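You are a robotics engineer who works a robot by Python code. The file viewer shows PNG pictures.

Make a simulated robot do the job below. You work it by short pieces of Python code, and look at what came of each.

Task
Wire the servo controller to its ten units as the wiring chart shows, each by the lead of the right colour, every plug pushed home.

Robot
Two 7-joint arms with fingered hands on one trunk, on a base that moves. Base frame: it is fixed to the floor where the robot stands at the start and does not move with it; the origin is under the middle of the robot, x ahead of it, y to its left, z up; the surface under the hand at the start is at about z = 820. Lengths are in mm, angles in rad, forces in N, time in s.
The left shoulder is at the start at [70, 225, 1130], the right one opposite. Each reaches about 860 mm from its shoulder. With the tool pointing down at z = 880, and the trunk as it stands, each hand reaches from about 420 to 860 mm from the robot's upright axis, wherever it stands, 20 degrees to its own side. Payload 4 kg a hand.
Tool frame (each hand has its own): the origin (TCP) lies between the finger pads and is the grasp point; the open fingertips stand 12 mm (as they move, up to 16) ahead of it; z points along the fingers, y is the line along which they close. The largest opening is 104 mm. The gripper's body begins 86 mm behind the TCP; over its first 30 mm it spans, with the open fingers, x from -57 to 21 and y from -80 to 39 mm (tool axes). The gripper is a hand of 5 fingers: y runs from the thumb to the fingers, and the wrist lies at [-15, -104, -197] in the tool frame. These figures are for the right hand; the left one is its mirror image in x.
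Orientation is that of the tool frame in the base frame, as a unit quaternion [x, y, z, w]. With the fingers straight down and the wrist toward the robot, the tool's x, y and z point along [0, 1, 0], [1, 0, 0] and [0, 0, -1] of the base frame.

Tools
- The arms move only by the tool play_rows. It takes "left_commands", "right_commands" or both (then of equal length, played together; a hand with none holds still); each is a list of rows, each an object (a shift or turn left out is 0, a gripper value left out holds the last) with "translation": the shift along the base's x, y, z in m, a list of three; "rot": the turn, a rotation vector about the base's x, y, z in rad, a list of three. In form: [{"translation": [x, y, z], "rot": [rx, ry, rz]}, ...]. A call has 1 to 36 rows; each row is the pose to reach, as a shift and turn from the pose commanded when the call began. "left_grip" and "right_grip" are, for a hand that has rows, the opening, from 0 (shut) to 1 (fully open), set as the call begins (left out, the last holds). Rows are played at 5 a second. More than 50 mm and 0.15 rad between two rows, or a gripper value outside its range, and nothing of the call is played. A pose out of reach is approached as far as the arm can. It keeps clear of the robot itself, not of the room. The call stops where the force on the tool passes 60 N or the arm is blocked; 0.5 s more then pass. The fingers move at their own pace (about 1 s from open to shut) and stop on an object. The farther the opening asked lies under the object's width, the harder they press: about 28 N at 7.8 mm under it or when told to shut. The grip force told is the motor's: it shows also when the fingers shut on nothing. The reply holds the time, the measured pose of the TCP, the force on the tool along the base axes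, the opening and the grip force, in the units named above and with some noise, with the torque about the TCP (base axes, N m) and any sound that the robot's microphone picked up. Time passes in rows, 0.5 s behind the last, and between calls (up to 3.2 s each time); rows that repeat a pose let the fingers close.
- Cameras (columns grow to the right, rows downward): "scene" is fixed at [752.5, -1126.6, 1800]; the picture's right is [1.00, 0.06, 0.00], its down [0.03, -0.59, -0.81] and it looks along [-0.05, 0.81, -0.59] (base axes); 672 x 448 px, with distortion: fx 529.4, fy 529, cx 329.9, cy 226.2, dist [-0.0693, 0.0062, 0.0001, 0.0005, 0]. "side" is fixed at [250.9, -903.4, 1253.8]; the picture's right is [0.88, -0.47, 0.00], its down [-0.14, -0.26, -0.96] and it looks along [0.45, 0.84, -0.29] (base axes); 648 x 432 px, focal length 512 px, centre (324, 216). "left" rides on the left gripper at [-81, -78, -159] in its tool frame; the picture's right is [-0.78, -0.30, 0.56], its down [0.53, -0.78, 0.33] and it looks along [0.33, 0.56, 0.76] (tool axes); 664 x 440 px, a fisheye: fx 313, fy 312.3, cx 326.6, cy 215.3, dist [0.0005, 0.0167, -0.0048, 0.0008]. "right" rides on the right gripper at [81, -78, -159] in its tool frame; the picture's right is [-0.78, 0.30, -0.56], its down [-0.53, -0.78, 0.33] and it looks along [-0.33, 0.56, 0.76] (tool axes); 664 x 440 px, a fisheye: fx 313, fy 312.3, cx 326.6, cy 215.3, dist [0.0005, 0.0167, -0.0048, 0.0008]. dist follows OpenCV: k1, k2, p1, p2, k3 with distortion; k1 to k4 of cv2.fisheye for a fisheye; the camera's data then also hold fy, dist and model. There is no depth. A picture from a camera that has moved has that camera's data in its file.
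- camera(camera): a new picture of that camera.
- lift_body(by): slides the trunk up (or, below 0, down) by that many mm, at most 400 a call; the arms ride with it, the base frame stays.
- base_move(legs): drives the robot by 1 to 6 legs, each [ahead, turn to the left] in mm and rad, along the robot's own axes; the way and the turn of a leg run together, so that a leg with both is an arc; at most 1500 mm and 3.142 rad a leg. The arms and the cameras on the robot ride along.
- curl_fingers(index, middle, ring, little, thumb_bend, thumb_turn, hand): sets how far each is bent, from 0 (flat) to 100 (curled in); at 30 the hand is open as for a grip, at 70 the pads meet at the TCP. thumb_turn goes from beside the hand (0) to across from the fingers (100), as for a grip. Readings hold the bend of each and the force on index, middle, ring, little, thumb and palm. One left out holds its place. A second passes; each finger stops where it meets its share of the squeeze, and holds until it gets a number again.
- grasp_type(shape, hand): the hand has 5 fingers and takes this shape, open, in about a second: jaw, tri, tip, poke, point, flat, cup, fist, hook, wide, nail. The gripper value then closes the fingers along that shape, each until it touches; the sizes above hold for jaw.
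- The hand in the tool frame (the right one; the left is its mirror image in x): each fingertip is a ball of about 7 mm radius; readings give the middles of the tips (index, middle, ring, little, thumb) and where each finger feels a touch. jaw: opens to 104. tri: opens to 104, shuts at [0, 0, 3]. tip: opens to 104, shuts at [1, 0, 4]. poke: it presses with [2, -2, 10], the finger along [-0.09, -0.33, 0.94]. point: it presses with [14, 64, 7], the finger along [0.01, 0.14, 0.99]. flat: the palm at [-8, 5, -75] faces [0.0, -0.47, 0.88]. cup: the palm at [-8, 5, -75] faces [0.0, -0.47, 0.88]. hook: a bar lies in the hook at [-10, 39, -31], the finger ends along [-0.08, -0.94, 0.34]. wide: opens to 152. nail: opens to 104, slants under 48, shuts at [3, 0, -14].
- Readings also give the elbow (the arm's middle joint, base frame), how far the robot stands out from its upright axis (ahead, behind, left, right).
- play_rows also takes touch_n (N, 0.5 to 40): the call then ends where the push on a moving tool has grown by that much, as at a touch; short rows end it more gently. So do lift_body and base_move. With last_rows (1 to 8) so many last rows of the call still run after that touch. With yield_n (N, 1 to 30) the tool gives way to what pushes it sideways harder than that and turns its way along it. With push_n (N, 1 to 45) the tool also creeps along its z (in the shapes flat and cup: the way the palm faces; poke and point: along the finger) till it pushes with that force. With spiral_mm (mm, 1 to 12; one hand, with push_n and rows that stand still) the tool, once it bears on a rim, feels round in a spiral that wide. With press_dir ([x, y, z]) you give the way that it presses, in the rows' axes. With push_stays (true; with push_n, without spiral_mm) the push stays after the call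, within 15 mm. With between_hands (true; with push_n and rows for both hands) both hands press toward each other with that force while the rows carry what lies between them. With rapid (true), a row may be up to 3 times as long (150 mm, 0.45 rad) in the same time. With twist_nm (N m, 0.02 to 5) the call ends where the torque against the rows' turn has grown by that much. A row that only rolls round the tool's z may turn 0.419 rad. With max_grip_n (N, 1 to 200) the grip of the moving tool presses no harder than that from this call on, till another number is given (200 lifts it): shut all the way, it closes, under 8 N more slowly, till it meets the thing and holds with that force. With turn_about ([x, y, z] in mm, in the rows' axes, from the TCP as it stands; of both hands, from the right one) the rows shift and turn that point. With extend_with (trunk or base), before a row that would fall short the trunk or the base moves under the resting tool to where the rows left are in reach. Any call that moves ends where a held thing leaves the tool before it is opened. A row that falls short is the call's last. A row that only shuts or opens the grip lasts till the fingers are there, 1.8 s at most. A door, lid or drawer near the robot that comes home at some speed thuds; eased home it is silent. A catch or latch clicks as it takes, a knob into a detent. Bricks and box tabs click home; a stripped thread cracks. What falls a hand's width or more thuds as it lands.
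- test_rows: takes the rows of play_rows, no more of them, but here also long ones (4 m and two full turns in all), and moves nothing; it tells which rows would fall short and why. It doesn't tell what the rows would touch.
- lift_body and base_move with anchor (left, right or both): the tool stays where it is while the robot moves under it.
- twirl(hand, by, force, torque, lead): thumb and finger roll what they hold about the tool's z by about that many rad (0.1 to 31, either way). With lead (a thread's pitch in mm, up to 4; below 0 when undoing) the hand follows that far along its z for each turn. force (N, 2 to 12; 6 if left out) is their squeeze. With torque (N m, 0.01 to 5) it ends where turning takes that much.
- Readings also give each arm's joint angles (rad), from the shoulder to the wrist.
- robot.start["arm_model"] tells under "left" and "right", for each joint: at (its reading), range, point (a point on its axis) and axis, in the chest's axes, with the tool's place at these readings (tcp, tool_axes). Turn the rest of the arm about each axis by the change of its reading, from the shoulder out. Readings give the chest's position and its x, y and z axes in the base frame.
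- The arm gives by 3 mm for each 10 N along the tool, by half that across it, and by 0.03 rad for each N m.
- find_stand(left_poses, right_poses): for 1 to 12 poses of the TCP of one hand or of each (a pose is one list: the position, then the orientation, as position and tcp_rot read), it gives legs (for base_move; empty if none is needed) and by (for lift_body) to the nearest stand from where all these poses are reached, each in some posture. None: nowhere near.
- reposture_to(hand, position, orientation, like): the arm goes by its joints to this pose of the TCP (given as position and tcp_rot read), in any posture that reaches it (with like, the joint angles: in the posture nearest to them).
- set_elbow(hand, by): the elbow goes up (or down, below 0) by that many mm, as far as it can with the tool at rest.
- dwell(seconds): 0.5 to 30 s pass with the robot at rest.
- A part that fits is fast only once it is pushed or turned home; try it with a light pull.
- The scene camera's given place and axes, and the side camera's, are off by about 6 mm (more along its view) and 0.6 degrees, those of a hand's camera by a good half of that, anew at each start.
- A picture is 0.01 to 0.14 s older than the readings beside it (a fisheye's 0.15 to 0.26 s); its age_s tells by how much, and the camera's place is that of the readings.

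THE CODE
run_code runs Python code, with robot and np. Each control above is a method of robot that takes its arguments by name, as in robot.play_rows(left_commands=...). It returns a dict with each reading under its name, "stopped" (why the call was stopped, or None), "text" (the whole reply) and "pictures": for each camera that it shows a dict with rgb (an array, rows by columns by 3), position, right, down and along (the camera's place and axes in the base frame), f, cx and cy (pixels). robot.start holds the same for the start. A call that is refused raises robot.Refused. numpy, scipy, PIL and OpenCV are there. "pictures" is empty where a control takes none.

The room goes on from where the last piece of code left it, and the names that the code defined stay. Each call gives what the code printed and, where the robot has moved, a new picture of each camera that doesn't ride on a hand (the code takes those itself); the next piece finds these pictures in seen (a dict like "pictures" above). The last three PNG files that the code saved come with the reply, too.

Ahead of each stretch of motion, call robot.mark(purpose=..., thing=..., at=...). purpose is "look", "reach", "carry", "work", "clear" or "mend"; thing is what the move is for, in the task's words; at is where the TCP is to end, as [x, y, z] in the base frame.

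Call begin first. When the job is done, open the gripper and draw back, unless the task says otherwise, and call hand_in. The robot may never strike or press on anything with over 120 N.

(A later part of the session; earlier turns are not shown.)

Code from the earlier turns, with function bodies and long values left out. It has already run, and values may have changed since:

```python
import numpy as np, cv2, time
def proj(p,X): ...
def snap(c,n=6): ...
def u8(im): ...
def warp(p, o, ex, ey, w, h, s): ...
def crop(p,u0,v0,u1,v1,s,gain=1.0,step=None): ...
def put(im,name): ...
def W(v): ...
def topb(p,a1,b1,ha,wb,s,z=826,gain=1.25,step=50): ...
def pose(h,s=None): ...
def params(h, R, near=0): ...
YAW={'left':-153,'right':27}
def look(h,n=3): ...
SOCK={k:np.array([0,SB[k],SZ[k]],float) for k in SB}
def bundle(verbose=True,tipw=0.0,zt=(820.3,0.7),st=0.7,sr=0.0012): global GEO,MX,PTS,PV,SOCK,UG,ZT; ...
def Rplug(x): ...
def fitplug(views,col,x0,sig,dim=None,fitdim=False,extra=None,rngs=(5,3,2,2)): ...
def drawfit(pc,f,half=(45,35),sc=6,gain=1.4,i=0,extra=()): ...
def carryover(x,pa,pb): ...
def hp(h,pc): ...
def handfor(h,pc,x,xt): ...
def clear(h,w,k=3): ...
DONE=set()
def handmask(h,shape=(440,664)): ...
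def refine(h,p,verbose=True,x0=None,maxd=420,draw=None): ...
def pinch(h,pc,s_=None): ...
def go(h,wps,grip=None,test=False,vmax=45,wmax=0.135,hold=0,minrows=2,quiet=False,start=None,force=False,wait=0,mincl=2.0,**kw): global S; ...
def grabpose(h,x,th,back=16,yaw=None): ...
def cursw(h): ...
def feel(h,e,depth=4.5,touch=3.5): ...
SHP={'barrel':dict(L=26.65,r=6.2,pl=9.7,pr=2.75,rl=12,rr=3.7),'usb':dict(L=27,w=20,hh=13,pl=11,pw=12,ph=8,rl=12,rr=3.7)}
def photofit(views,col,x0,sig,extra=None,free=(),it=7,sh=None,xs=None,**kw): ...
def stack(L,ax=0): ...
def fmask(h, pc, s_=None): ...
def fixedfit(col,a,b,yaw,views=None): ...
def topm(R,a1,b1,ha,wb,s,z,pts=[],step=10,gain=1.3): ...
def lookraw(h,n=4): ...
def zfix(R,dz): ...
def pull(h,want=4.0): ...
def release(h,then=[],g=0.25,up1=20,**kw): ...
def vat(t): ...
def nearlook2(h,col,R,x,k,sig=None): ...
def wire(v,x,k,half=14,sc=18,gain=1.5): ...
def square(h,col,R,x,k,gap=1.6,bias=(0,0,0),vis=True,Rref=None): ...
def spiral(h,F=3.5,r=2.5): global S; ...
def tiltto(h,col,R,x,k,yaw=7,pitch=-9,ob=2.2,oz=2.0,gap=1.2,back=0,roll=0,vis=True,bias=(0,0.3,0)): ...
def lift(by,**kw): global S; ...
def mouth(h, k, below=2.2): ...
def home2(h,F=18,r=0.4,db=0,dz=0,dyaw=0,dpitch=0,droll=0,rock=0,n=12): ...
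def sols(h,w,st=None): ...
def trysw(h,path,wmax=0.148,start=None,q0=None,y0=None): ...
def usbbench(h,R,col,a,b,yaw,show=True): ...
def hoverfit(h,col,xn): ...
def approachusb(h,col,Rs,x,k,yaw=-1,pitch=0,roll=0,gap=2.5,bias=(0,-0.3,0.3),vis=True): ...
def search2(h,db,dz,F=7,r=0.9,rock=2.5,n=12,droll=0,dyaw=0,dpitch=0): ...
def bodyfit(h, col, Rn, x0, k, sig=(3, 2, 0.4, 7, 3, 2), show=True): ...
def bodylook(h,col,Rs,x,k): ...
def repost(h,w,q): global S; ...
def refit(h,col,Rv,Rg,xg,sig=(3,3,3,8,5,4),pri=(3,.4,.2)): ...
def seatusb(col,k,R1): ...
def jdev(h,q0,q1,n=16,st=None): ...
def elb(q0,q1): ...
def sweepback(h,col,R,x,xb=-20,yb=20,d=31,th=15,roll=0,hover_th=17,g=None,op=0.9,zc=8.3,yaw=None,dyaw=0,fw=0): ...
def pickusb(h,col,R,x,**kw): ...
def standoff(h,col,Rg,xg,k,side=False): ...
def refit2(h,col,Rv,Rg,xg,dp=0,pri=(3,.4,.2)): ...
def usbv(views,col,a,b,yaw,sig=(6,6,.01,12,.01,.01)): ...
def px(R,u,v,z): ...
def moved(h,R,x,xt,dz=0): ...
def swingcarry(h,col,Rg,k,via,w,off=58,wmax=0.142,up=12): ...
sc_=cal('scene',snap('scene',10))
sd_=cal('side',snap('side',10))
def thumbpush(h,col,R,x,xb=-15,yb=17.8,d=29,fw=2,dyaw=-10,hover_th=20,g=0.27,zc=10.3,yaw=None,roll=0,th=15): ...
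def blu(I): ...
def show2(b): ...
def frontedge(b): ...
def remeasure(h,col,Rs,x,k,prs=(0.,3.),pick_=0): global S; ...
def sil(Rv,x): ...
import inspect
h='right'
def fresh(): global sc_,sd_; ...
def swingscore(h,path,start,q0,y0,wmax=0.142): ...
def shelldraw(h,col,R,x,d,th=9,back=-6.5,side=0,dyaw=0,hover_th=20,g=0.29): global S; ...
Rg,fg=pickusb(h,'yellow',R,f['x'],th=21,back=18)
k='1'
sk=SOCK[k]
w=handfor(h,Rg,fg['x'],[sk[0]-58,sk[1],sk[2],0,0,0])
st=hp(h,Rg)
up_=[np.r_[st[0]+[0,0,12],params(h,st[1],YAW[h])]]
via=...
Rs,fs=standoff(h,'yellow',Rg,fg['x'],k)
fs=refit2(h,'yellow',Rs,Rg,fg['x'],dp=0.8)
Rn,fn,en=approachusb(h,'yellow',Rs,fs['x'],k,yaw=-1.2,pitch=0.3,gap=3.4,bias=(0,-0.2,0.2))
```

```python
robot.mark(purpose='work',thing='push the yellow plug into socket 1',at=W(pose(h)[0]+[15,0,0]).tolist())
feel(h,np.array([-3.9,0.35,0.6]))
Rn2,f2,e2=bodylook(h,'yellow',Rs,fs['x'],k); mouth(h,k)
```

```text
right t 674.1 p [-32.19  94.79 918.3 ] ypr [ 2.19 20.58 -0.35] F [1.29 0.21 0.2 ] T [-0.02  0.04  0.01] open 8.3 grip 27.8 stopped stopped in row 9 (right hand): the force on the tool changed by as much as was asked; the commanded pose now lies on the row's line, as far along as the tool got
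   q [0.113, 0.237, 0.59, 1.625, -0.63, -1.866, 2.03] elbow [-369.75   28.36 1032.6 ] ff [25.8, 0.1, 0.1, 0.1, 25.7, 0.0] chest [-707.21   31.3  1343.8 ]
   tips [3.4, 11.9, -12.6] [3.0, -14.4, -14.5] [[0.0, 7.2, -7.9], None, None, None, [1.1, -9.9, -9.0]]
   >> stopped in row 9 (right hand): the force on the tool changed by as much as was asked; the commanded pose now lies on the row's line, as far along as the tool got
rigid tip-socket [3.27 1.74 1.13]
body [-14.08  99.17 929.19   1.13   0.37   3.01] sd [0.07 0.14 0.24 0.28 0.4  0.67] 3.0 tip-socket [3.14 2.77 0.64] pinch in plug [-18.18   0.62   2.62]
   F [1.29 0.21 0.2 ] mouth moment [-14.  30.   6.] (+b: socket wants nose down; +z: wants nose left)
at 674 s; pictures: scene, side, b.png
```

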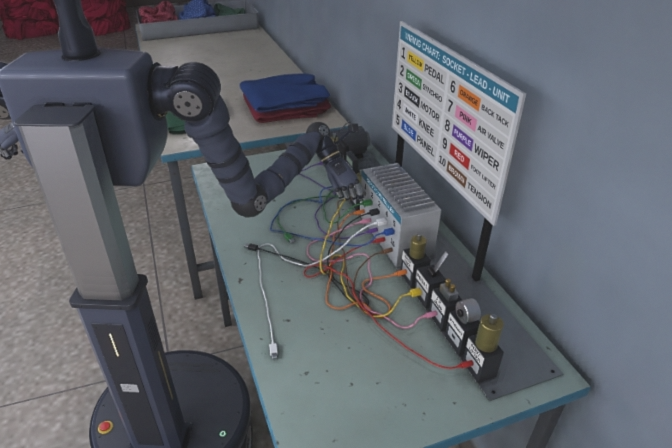

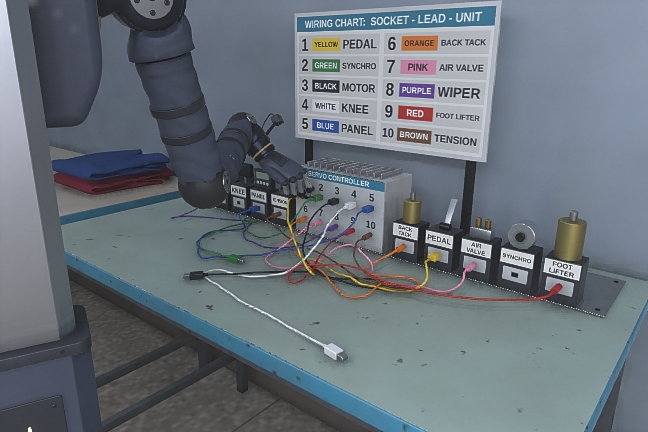

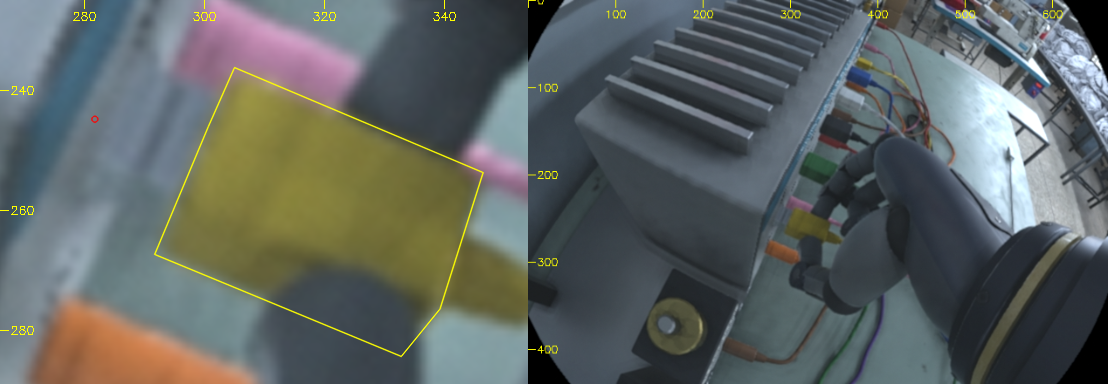

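```python
ok=home2(h,F=18,r=0.3,db=0.4,dyaw=-2,rock=1.5,n=13); print('snap',ok)
Rn3,f3,e3=bodylook(h,'yellow',Rs,fs['x'],k); mouth(h,k)
```

```text
right t 676.8 p [-21.33  95.29 918.5 ] ypr [-0.62 20.41 -0.75] F [-16.94  -0.74  -1.5 ] T [-0.02 -0.14 -0.09] open 8.4 grip 27.9 stopped None
   q [0.164, 0.262, 0.604, 1.543, -0.642, -1.864, 2.054] elbow [-359.21   36.81 1035.  ] ff [26.8, 0.0, 0.0, 0.0, 25.9, 0.0] chest [-711.3    30.86 1343.6 ]
   tips [3.4, 11.9, -12.6] [0.6, -13.3, -15.7] [[0.6, 8.2, -10.0], None, None, None, [-1.0, -8.3, -12.5]]
   >> heard: snap
snap True
rigid tip-socket [13.81 -0.59  0.14]
body [ -6.25  97.76 928.27   1.47  -2.16   2.68] sd [0.09 0.16 0.28 0.62 1.04 0.98] 3.35 tip-socket [10.97  1.43 -0.81] pinch in plug [-16.85   0.55   2.08]
   F [-15.87  -1.95  -2.28] mouth moment [-39.   5. -73.] (+b: socket wants nose down; +z: wants nose left)
at 677 s; pictures: scene, side, b.png
```

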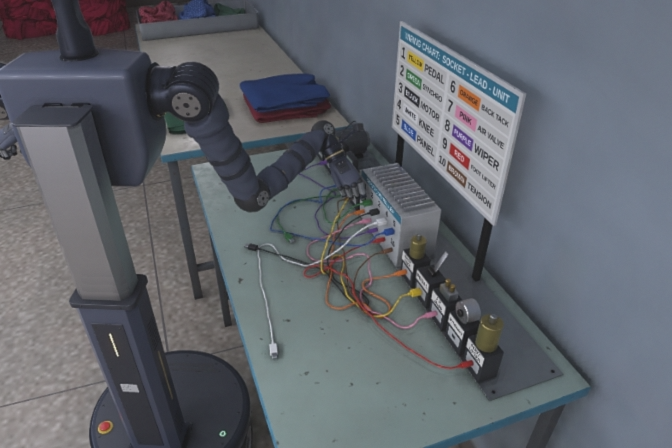

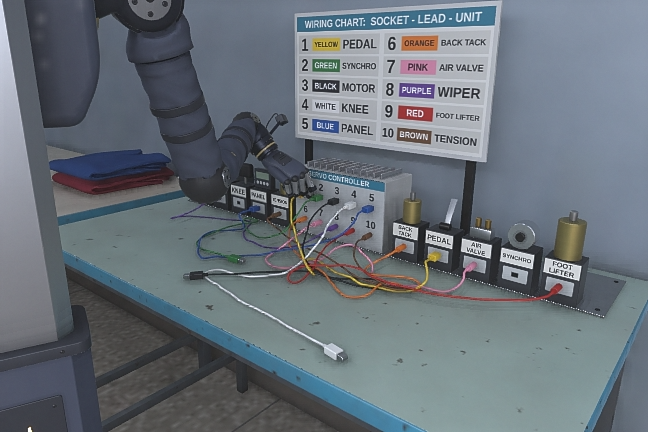

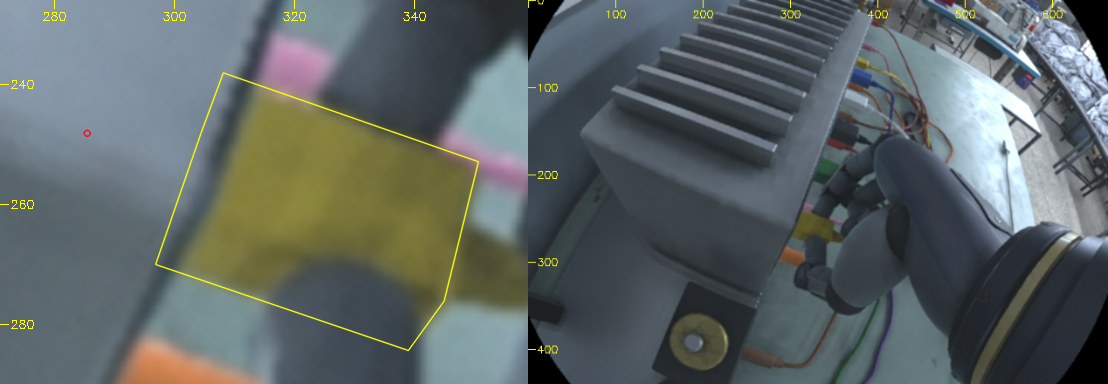

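```python
pull(h,4.2)
Rn4,f4,e4=bodylook(h,'yellow',Rs,fs['x'],k)
fresh()
put(np.vstack([topb(sc_,20,420,480,920,1.3,z=824,gain=1.3),topb(sd_,20,420,480,920,1.3,z=824,gain=1.2)]),'a.png')
```

```text
right t 678.8 p [-24.2  93.9 916.8] ypr [ 0.21 20.44 -0.68] F [ 3.31  0.88 -1.8 ] T [0.   0.05 0.03] open 8.3 grip 27.9 stopped None
   q [0.178, 0.213, 0.642, 1.578, -0.703, -1.84, 2.004] elbow [-369.68   48.75 1032.8 ] ff [25.8, 0.0, 0.0, 0.0, 26.8, 0.0] chest [-707.5    31.64 1343.9 ]
   tips [3.4, 11.9, -12.6] [3.5, -13.8, -15.3] [[1.7, 7.5, -9.7], None, None, None, [1.7, -9.2, -11.4]]
pull: force -15.9 -> 3.5 moved [-2.87 -1.39 -1.7 ]
rigid tip-socket [11.5   0.06  0.56]
body [ -6.03  98.18 928.82  -0.66  -1.97   2.73] sd [0.11 0.17 0.31 0.59 0.98 0.78] 2.83 tip-socket [11.19  1.41 -0.22] pinch in plug [-17.96   0.11   2.2 ]
at 679 s; pictures: scene, side, b.png, a.png
```

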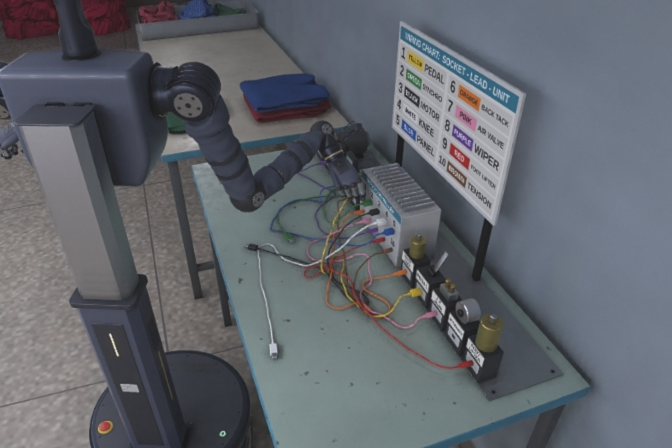

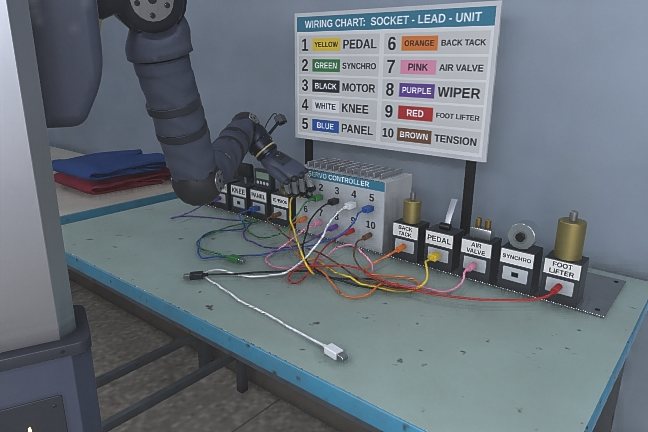

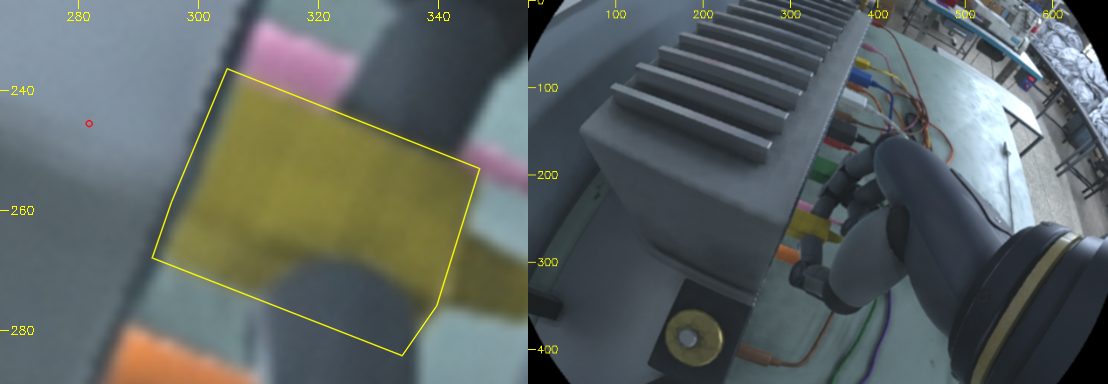

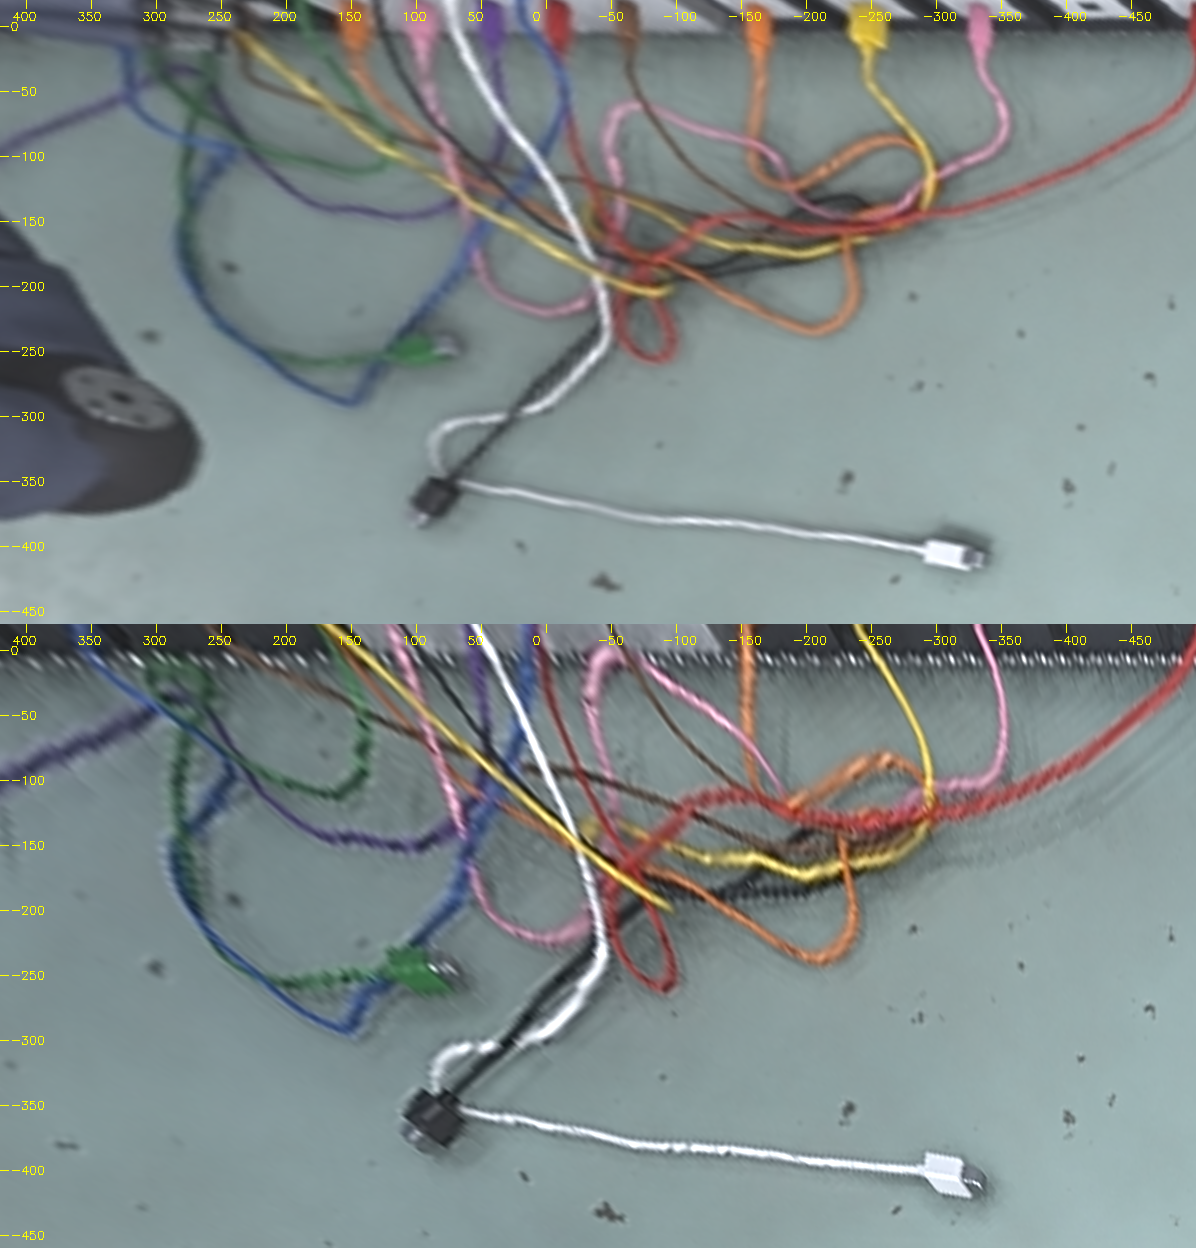

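```python
DONE.add('1')
fG=fixedfit('green',-246,78,278)
put(stack([crop(sd_,205,238,265,278,12,1.2,10),crop(sc_,268,215,318,255,12,1.3,10)],1),'a.png')
xG=fG['x'].copy(); wG=grabpose(h,xG,18,16)+[0,0,34,0,0,0]; sols(h,wG)
```

```text
green [-246.81   80.34  825.57  281.05] 0.26 26
  sw -120 [ 1.36  0.    2.41  1.6  -1.97 -1.15  2.84] 0.15 1259
  sw -100 [ 1.17 -0.15  2.15  1.6  -1.71 -1.4   2.77] 0.23 1207
  sw -80 [ 0.95 -0.26  1.85  1.6  -1.47 -1.66  2.76] 0.15 1150
  sw -60 [ 0.7  -0.28  1.53  1.6  -1.22 -1.91  2.82] 0.1 1098
  sw 80 [-0.11  0.97 -0.32  1.6   1.41 -1.72 -1.88] 0.29 1150
  sw 100 [ 0.16  1.17 -0.81  1.6   1.65 -1.46 -1.87] 0.54 1207
  sw 120 [ 0.82  1.25 -1.69  1.6   1.9  -1.21 -1.92] 0.79 1259
  sw 140 [ 1.4   1.13 -2.48  1.6   2.2  -0.98 -2.05] 0.08 1303
at 679 s; pictures: a.png
```

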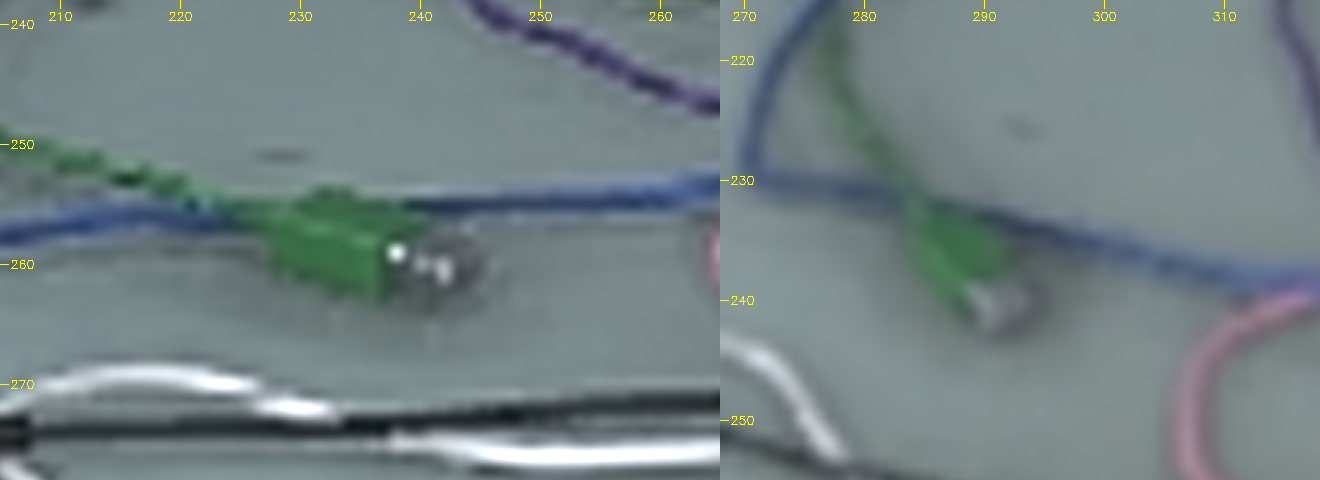

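```python
wv=np.array([-135,110,985,22,20,0.])
robot.mark(purpose='clear',thing='yellow plug in socket 1',at=W(wv[:3]).tolist())
release(h,then=[wv],g=0.18,hold=1)
P=look(h,5); R1=refine(h,P); R1['h']=h
for c_,k_ in (('yellow','1'),('green','2')): f_=seatusb(c_,k_,R1)
put(crop(R1,100,20,560,420,2.6,1.5,50),'a.png')
```

```text
right t 682.1 p [-137.58  111.37  987.3 ] ypr [22.02 20.08  0.03] F [-0.22 -0.78 -0.4 ] T [-0.   -0.03  0.  ] open 18.4 grip 0.0 stopped None
   q [-0.077, 0.054, 0.49, 2.196, -0.693, -1.962, 1.672] elbow [-451.34   -5.46 1014.4 ] ff [0.0, 0.1, 0.1, 0.1, 0.0, 0.0] chest [-707.7   32.7 1343.9]
refine n 248 ['KNEE', 'PANEL', 'TENSION', 'ctrl'] [ 4.94 -0.52 -0.85] [ 0.08 -0.09 -0.55] sd [0.36 0.37 0.23] med 0.1 bias [-0.03 -0.1 ]
seat yellow 1 gap 0.62 [ 1.03 -0.63  0.63] 4.27
seat green 2 gap 1.0 [ 0.72 -1.46 -0.19] 2.4
at 682 s; pictures: scene, side, a.png
```

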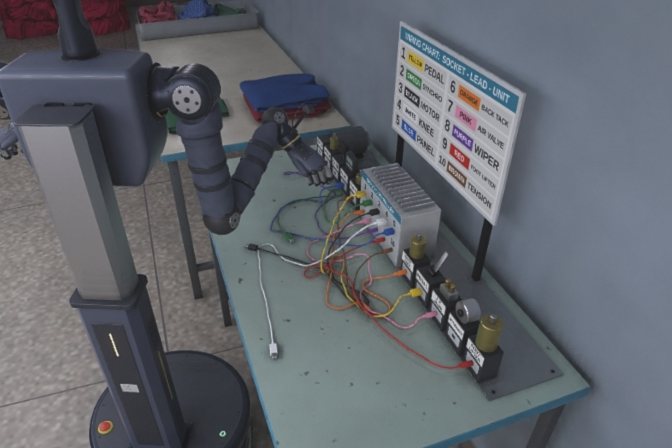

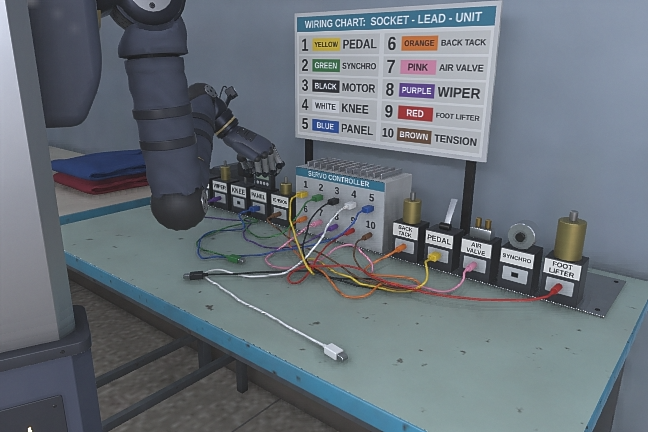

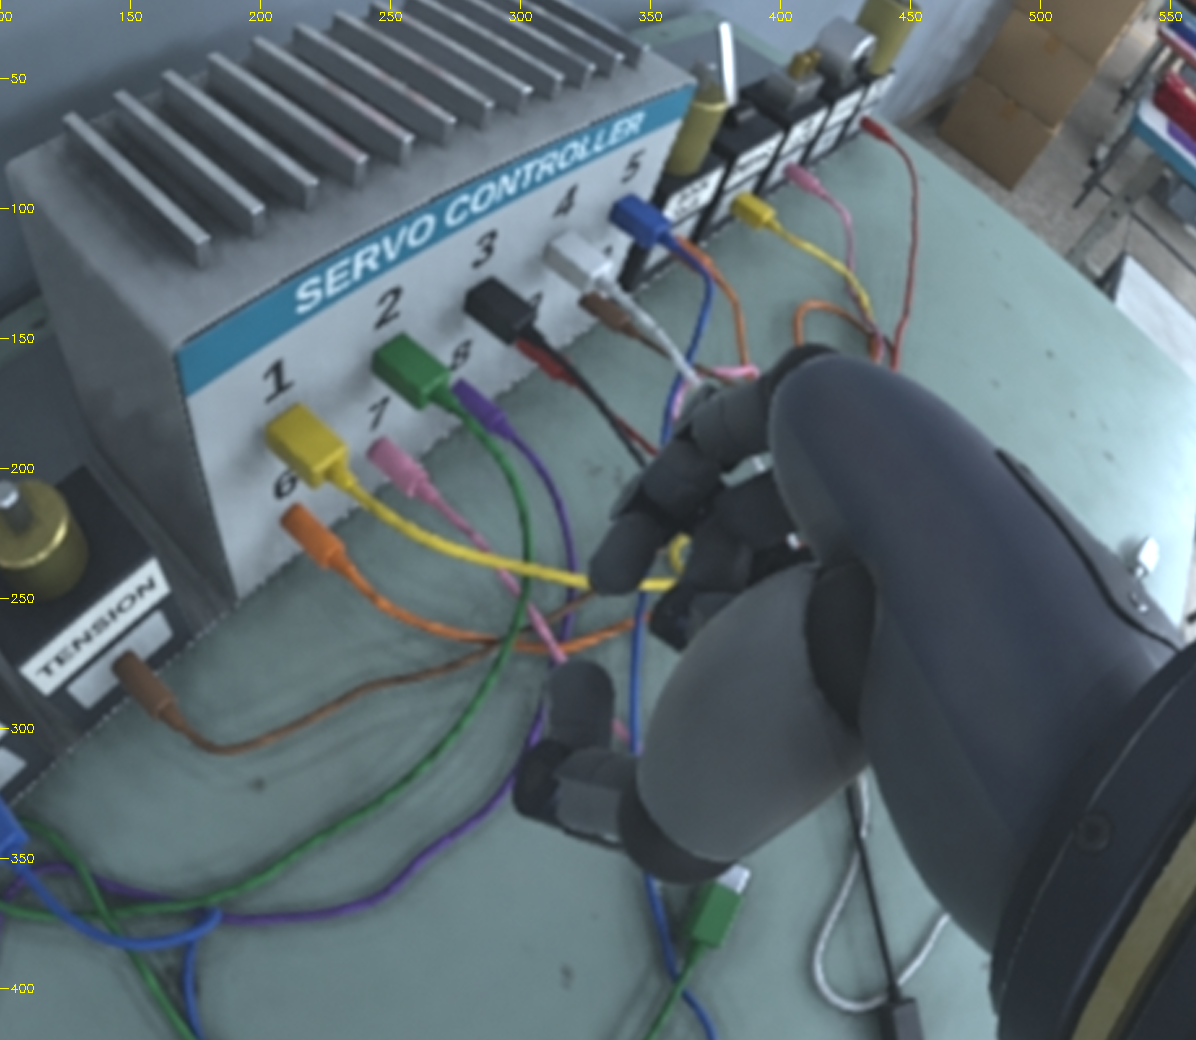

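```python
R1['rgb']=snap(h,10)['rgb']
fG=usbv([(R1,handmask(h))],'green',-246.8,80.3,281)
xG=fG['x'].copy(); Rp=Rplug(xG)
pts=[(xG[:3]+Rp@[-18,s_*22,0],7) for s_ in (1,-1)]
put(np.hstack([topm(R1,-160,200,230,200,3,ZT+3,pts=pts,step=20,gain=1.7),topm(sc_,-160,200,230,200,3,ZT+3,pts=pts,step=20)]),'a.png')
put(stack([drawfit(R1,fG,(34,34),9,gain=1.9),fG['V'][0].pic(8,1.9)],1),'b.png')
```

```text
green [-247.74   79.1   825.57  280.09    0.      0.  ] 2.02
at 682 s; pictures: a.png, b.png
```

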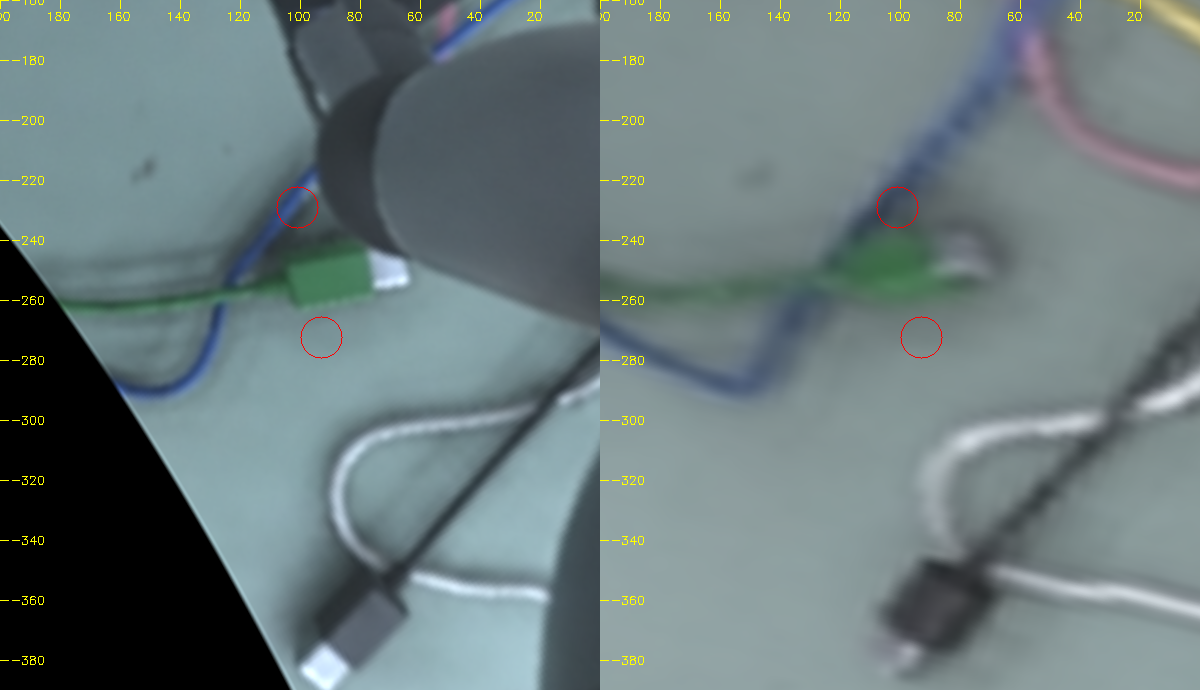

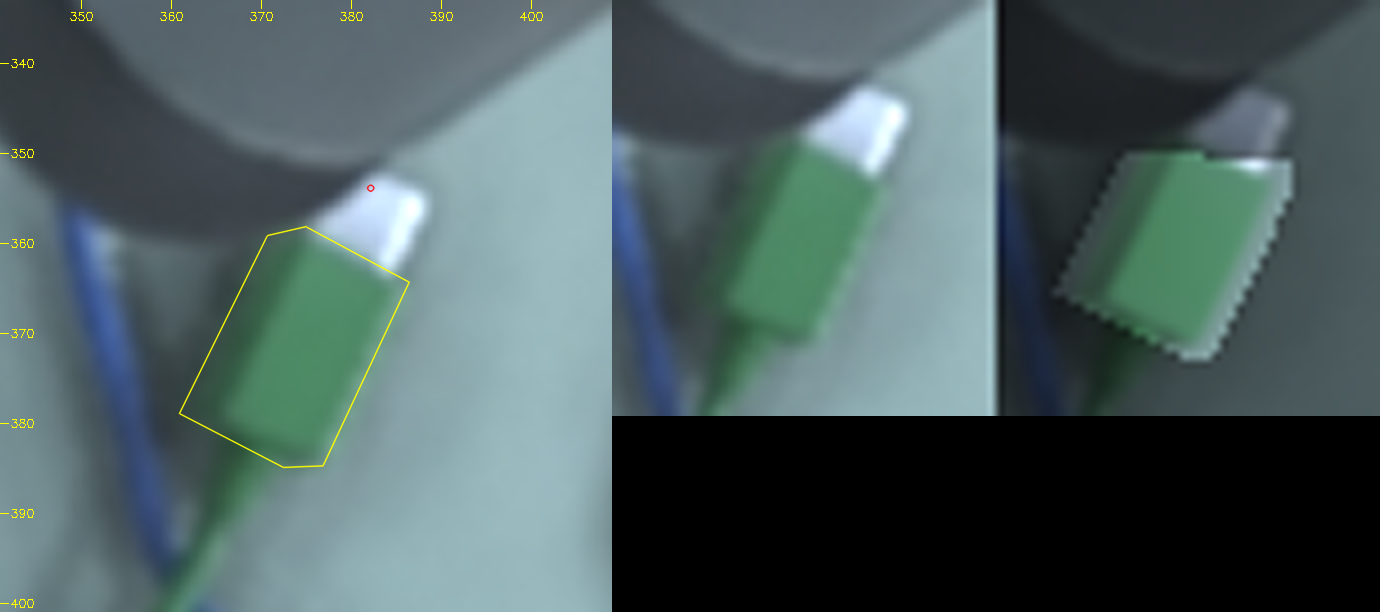

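```python
fresh()
m_=handmask(h)
for r0 in (0,-20,20,90):
    y=np.r_[xG[:2],ZT+6.2+(1.7 if r0 else 0),xG[3],0,r0]
    for it in range(2): ff=photofit([(R1,m_)],'green',y,[6,6,1,12,3,25],xmin=-28,it=7); y=ff['x']
    f3_=fitplug([(R1,m_,1),(sc_,None,1),(sd_,None,1)],'green',y,[5,5,2,10,4,25])
    print(r0,y,round(ff['rms'],2),'|',f3_['x'],round(f3_['rms'],2),f3_['n'])
put(stack([drawfit(sd_,dict(fG,x=xG),(24,16),14,gain=1.3),drawfit(sc_,dict(fG,x=xG),(18,16),14,gain=1.4)],1),'a.png')
```

```text
0 [-247.     78.96  824.52  280.93    1.62    9.91] 1.75 | [-247.97   78.57  825.74  279.68   -1.31   -8.27] 0.28 50
-20 [-248.93   78.26  825.62  282.37    5.45  -17.82] 2.19 | [-247.85   78.64  826.21  280.2     0.32   -8.48] 0.27 51
20 [-246.3    79.29  826.58  280.74    2.56   10.83] 1.88 | [-247.88   78.61  826.04  280.08   -0.35   -8.48] 0.27 50
90 [-247.7    79.03  827.48  282.24    4.05   80.91] 1.15 | [-247.73   79.17  827.22  282.51    4.07   89.12] 0.38 54
at 682 s; pictures: a.png
```

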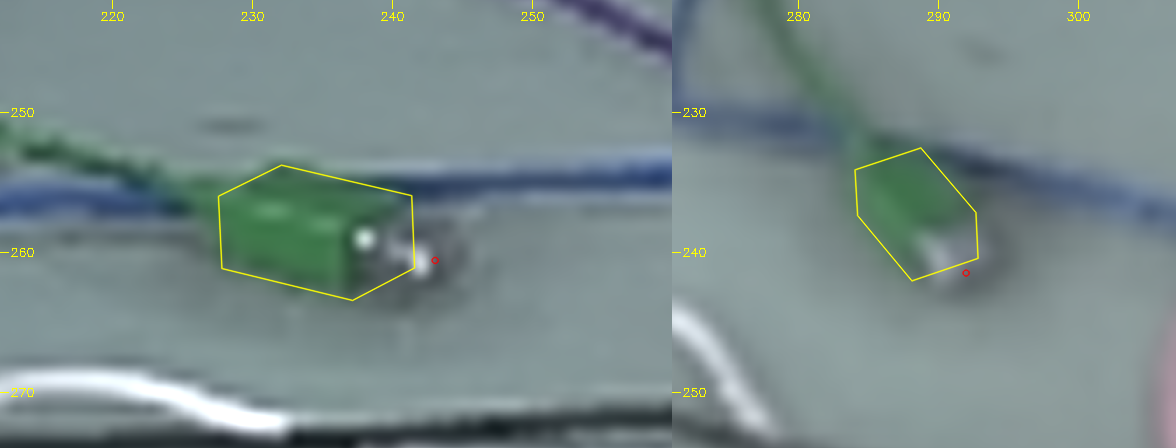

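```python
xG=np.array([-247.7,79,ZT+6.2,281,0,0.]); wG=grabpose(h,xG,15,8)+[0,0,34,0,0,0]; print(wG)
for via in ([[-200,120,975,100,20,12],[-250,100,940,190,20,16],[-255,90,890,250,17,6]],
            [[-190,140,975,100,20,15],[-240,110,945,190,21,18],[-252,92,890,250,17,8]]):
    via=[np.array(v,float) for v in via]; trysw(h,via+[wG],wmax=0.142)
```

```text
[-250.24   85.78  847.89  281.     15.      0.  ]
35 [0.35 0.45 1.78 0.09 1.34 0.07 1.07] err 0 end [-0.22  0.96 -0.21  1.63  1.4  -1.71 -1.93] clr (117.8, 'wrist', 'ctrl') dq 0.14 every row is in reach
35 [0.52 0.45 1.8  0.14 1.45 0.07 1.06] err 0 end [-0.23  0.9  -0.14  1.63  1.35 -1.76 -1.94] clr (119.0, 'wrist', 'ctrl') dq 0.14 every row is in reach
at 682 s; pictures: scene, side
```

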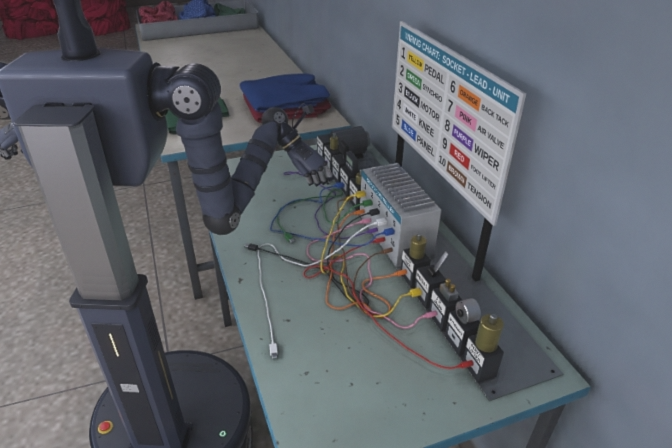

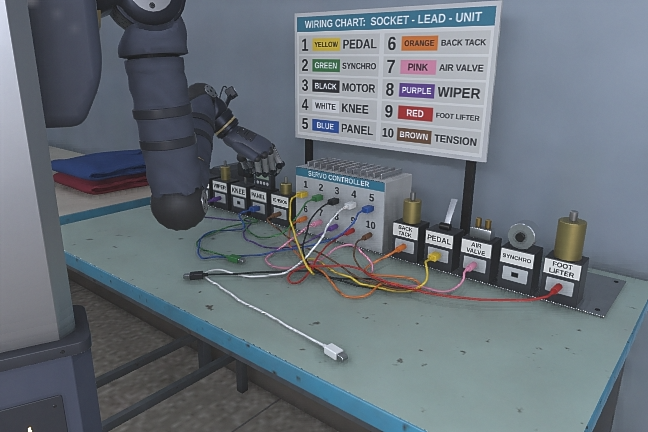

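```python
robot.mark(purpose='reach',thing='second green plug',at=W(wG[:3]).tolist())
go(h,via+[wG],wmax=0.142,hold=1,grip=0.33)
print(cursw(h)[0])
R=zfix(lookraw(h,6),-2.3); m_=fmask(h,R); out=[]
for r0 in (0,45,90,-45):
    y=np.r_[xG[:2],ZT+6.2+(1.7 if r0 else 0),xG[3],0,r0]
    for it in range(2): ff=photofit([(R,m_)],'green',y,[6,6,1,12,3,25],xmin=-30,it=7); y=ff['x']
    print(r0,y,round(ff['rms'],2)); out.append(ff)
ff=min(out,key=lambda q:q['rms'])
put(stack([np.hstack([drawfit(R,ff,(60,40),5,gain=1.7),topm(R,xG[0]+70,xG[1]+70,140,140,2.86,ZT+3,step=20,gain=1.6)[:400]]),ff['V'][0].pic(5,1.7)]),'a.png')
```

```text
right t 689.4 p [-249.38   85.48  847.6 ] ypr [-79.28  14.8    0.36] F [-0.03  0.45  0.4 ] T [ 0.    0.01 -0.03] open 33.9 grip 0.1 stopped None
   q [-0.215, 0.965, -0.215, 1.632, 1.412, -1.695, -1.932] elbow [-231.27 -109.7  1152.3 ] ff [0.0, 0.0, 0.0, 0.0, 0.0, 0.1] chest [-707.7   32.7 1343.5]
80
0 [-248.35   78.44  822.02  281.24   -4.98   12.65] 2.3
45 [-251.6    77.8   823.27  281.08   -5.05   64.62] 2.35
90 [-250.69   77.83  822.55  284.73    2.01   71.17] 2.38
-45 [-249.84   77.75  824.2   280.02   -4.06  -25.26] 2.62
at 689 s; pictures: scene, side, a.png
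```

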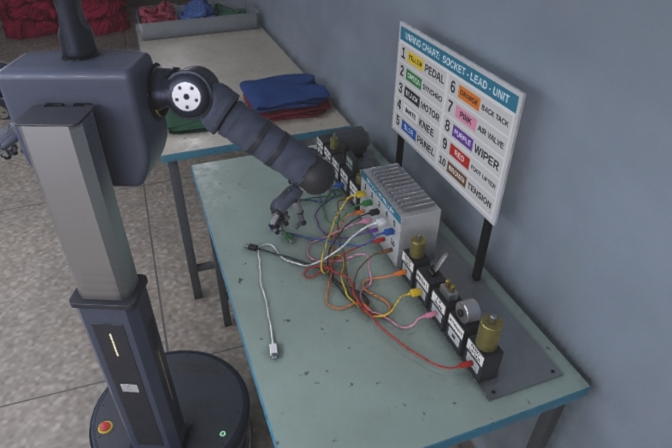

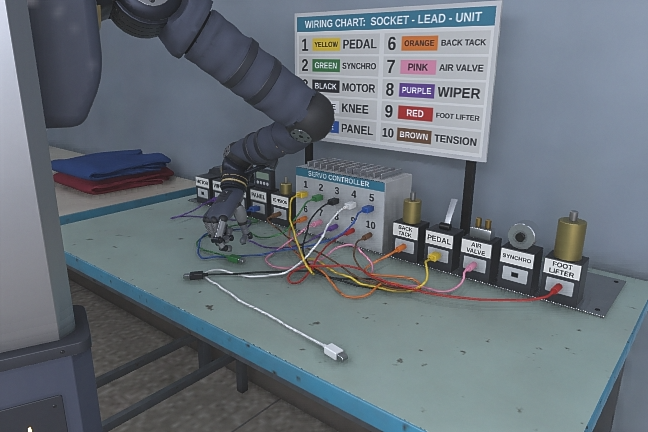

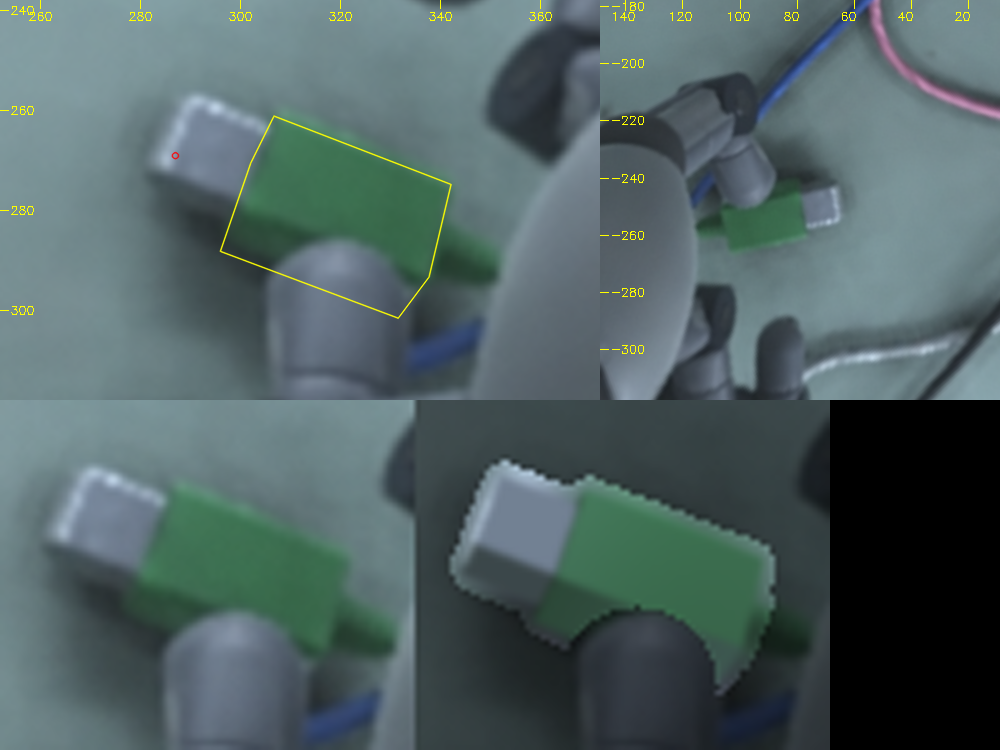

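```python
print(SHP['usb'])
m1=handmask(h)
for r0 in (-20,-10,0,10,20,35,50,65,80,90,100):
    z_=ZT+6.2*abs(np.cos(np.radians(r0)))+7.9*abs(np.sin(np.radians(r0))); o_=[]
    for V_,mm in ((R,m_),(R1,m1)):
        y=np.r_[xG[:2],z_,xG[3],0,r0]
        for it in range(2): ff=photofit([(V_,mm)],'green',y,[6,6,.01,12,2,.01],xmin=-30,it=6); y=ff['x']
        o_.append((round(ff['rms'],2),y[[0,1,3,4]].round(1).tolist()))
    print(r0,o_)
put(np.hstack([crop(R,275,245,355,310,9,2.2,10),]),'a.png')
```

```text
{'L': 26.5, 'w': 15.2, 'hh': 12.4, 'pl': 11.6, 'pw': 12.1, 'ph': 8.5, 'rl': 11, 'rr': 3.5}
-20 [(2.5, [-248.8, 77.5, 278.0, -3.1]), (3.26, [-248.3, 78.9, 282.0, 5.3])]
-10 [(2.39, [-248.6, 77.6, 278.1, -3.3]), (2.4, [-248.0, 78.9, 281.7, 4.8])]
0 [(2.32, [-248.4, 77.8, 281.5, 1.8]), (1.98, [-247.7, 78.8, 281.3, 3.2])]
10 [(2.52, [-246.6, 77.8, 281.1, -2.6]), (1.88, [-246.3, 79.4, 281.0, 2.7])]
20 [(2.84, [-245.1, 78.2, 280.6, 2.4]), (2.13, [-245.2, 80.1, 279.3, 2.6])]
35 [(3.7, [-249.1, 77.2, 277.9, 2.2]), (2.37, [-249.5, 79.7, 292.5, 6.8])]
50 [(2.92, [-248.6, 77.3, 278.8, -3.8]), (1.69, [-249.8, 78.5, 285.5, 8.8])]
65 [(2.59, [-249.0, 77.7, 280.7, -4.9]), (1.27, [-248.9, 78.8, 283.8, 7.0])]
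80 [(2.68, [-246.7, 77.5, 285.5, 2.5]), (1.2, [-247.6, 79.2, 281.8, 3.9])]
90 [(2.63, [-246.0, 77.6, 285.7, 1.2]), (1.39, [-247.6, 80.0, 279.6, -0.2])]
100 [(3.16, [-247.8, 77.3, 273.1, 1.9]), (1.89, [-246.7, 80.3, 279.5, 0.7])]
at 689 s; pictures: a.png
```

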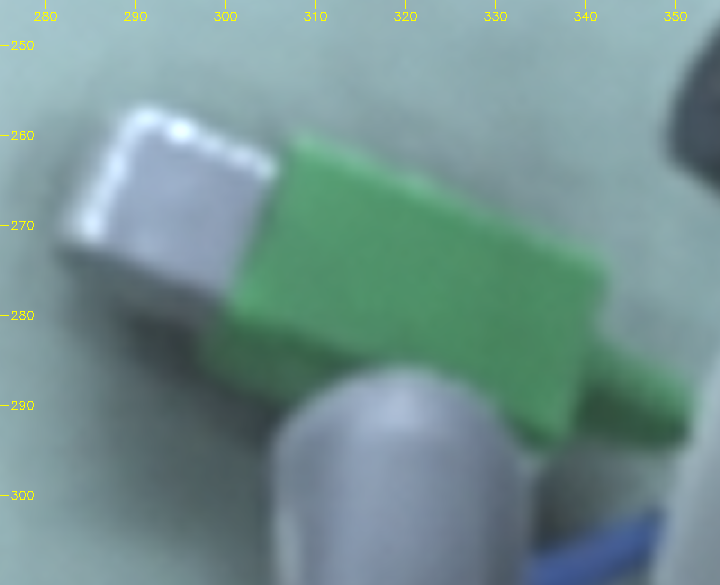

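```python
def rectop(V_,x,z,s=12,gain=2.0):
    Rp=Rplug([0,0,0,x[3],0,0]); u=np.arange(-38*s,20*s)/s; v=np.arange(18*s,-18*s,-1)/s
    U,Vv=np.meshgrid(u,v); X=np.r_[x[:2],z]+U[...,None]*Rp[:,0]+Vv[...,None]*Rp[:,1]
    uv=proj(V_,W(X.reshape(-1,3))).reshape(*U.shape,2).astype(np.float32)
    im=u8(cv2.remap(V_['rgb'].astype(np.float32),uv[...,0],uv[...,1],cv2.INTER_CUBIC)*gain).copy()
    for yy in (-7.6,7.6): cv2.line(im,(0,int((18-yy)*s)),(im.shape[1],int((18-yy)*s)),(255,255,0),1)
    for yy in (-6.2,6.2): cv2.line(im,(0,int((18-yy)*s)),(60,int((18-yy)*s)),(255,0,0),1)
    for xx in (0,-26.5): cv2.line(im,(int((xx+38)*s),0),(int((xx+38)*s),40),(255,255,0),1)
    return im
xg_=np.array([-248.2,78,0,281,0,0.])
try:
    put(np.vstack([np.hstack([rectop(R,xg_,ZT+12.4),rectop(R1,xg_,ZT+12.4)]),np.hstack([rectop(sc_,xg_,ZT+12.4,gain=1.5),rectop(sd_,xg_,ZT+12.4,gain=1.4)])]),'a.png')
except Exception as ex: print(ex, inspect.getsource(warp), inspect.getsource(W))
```

```text
at 689 s; pictures: a.png
```

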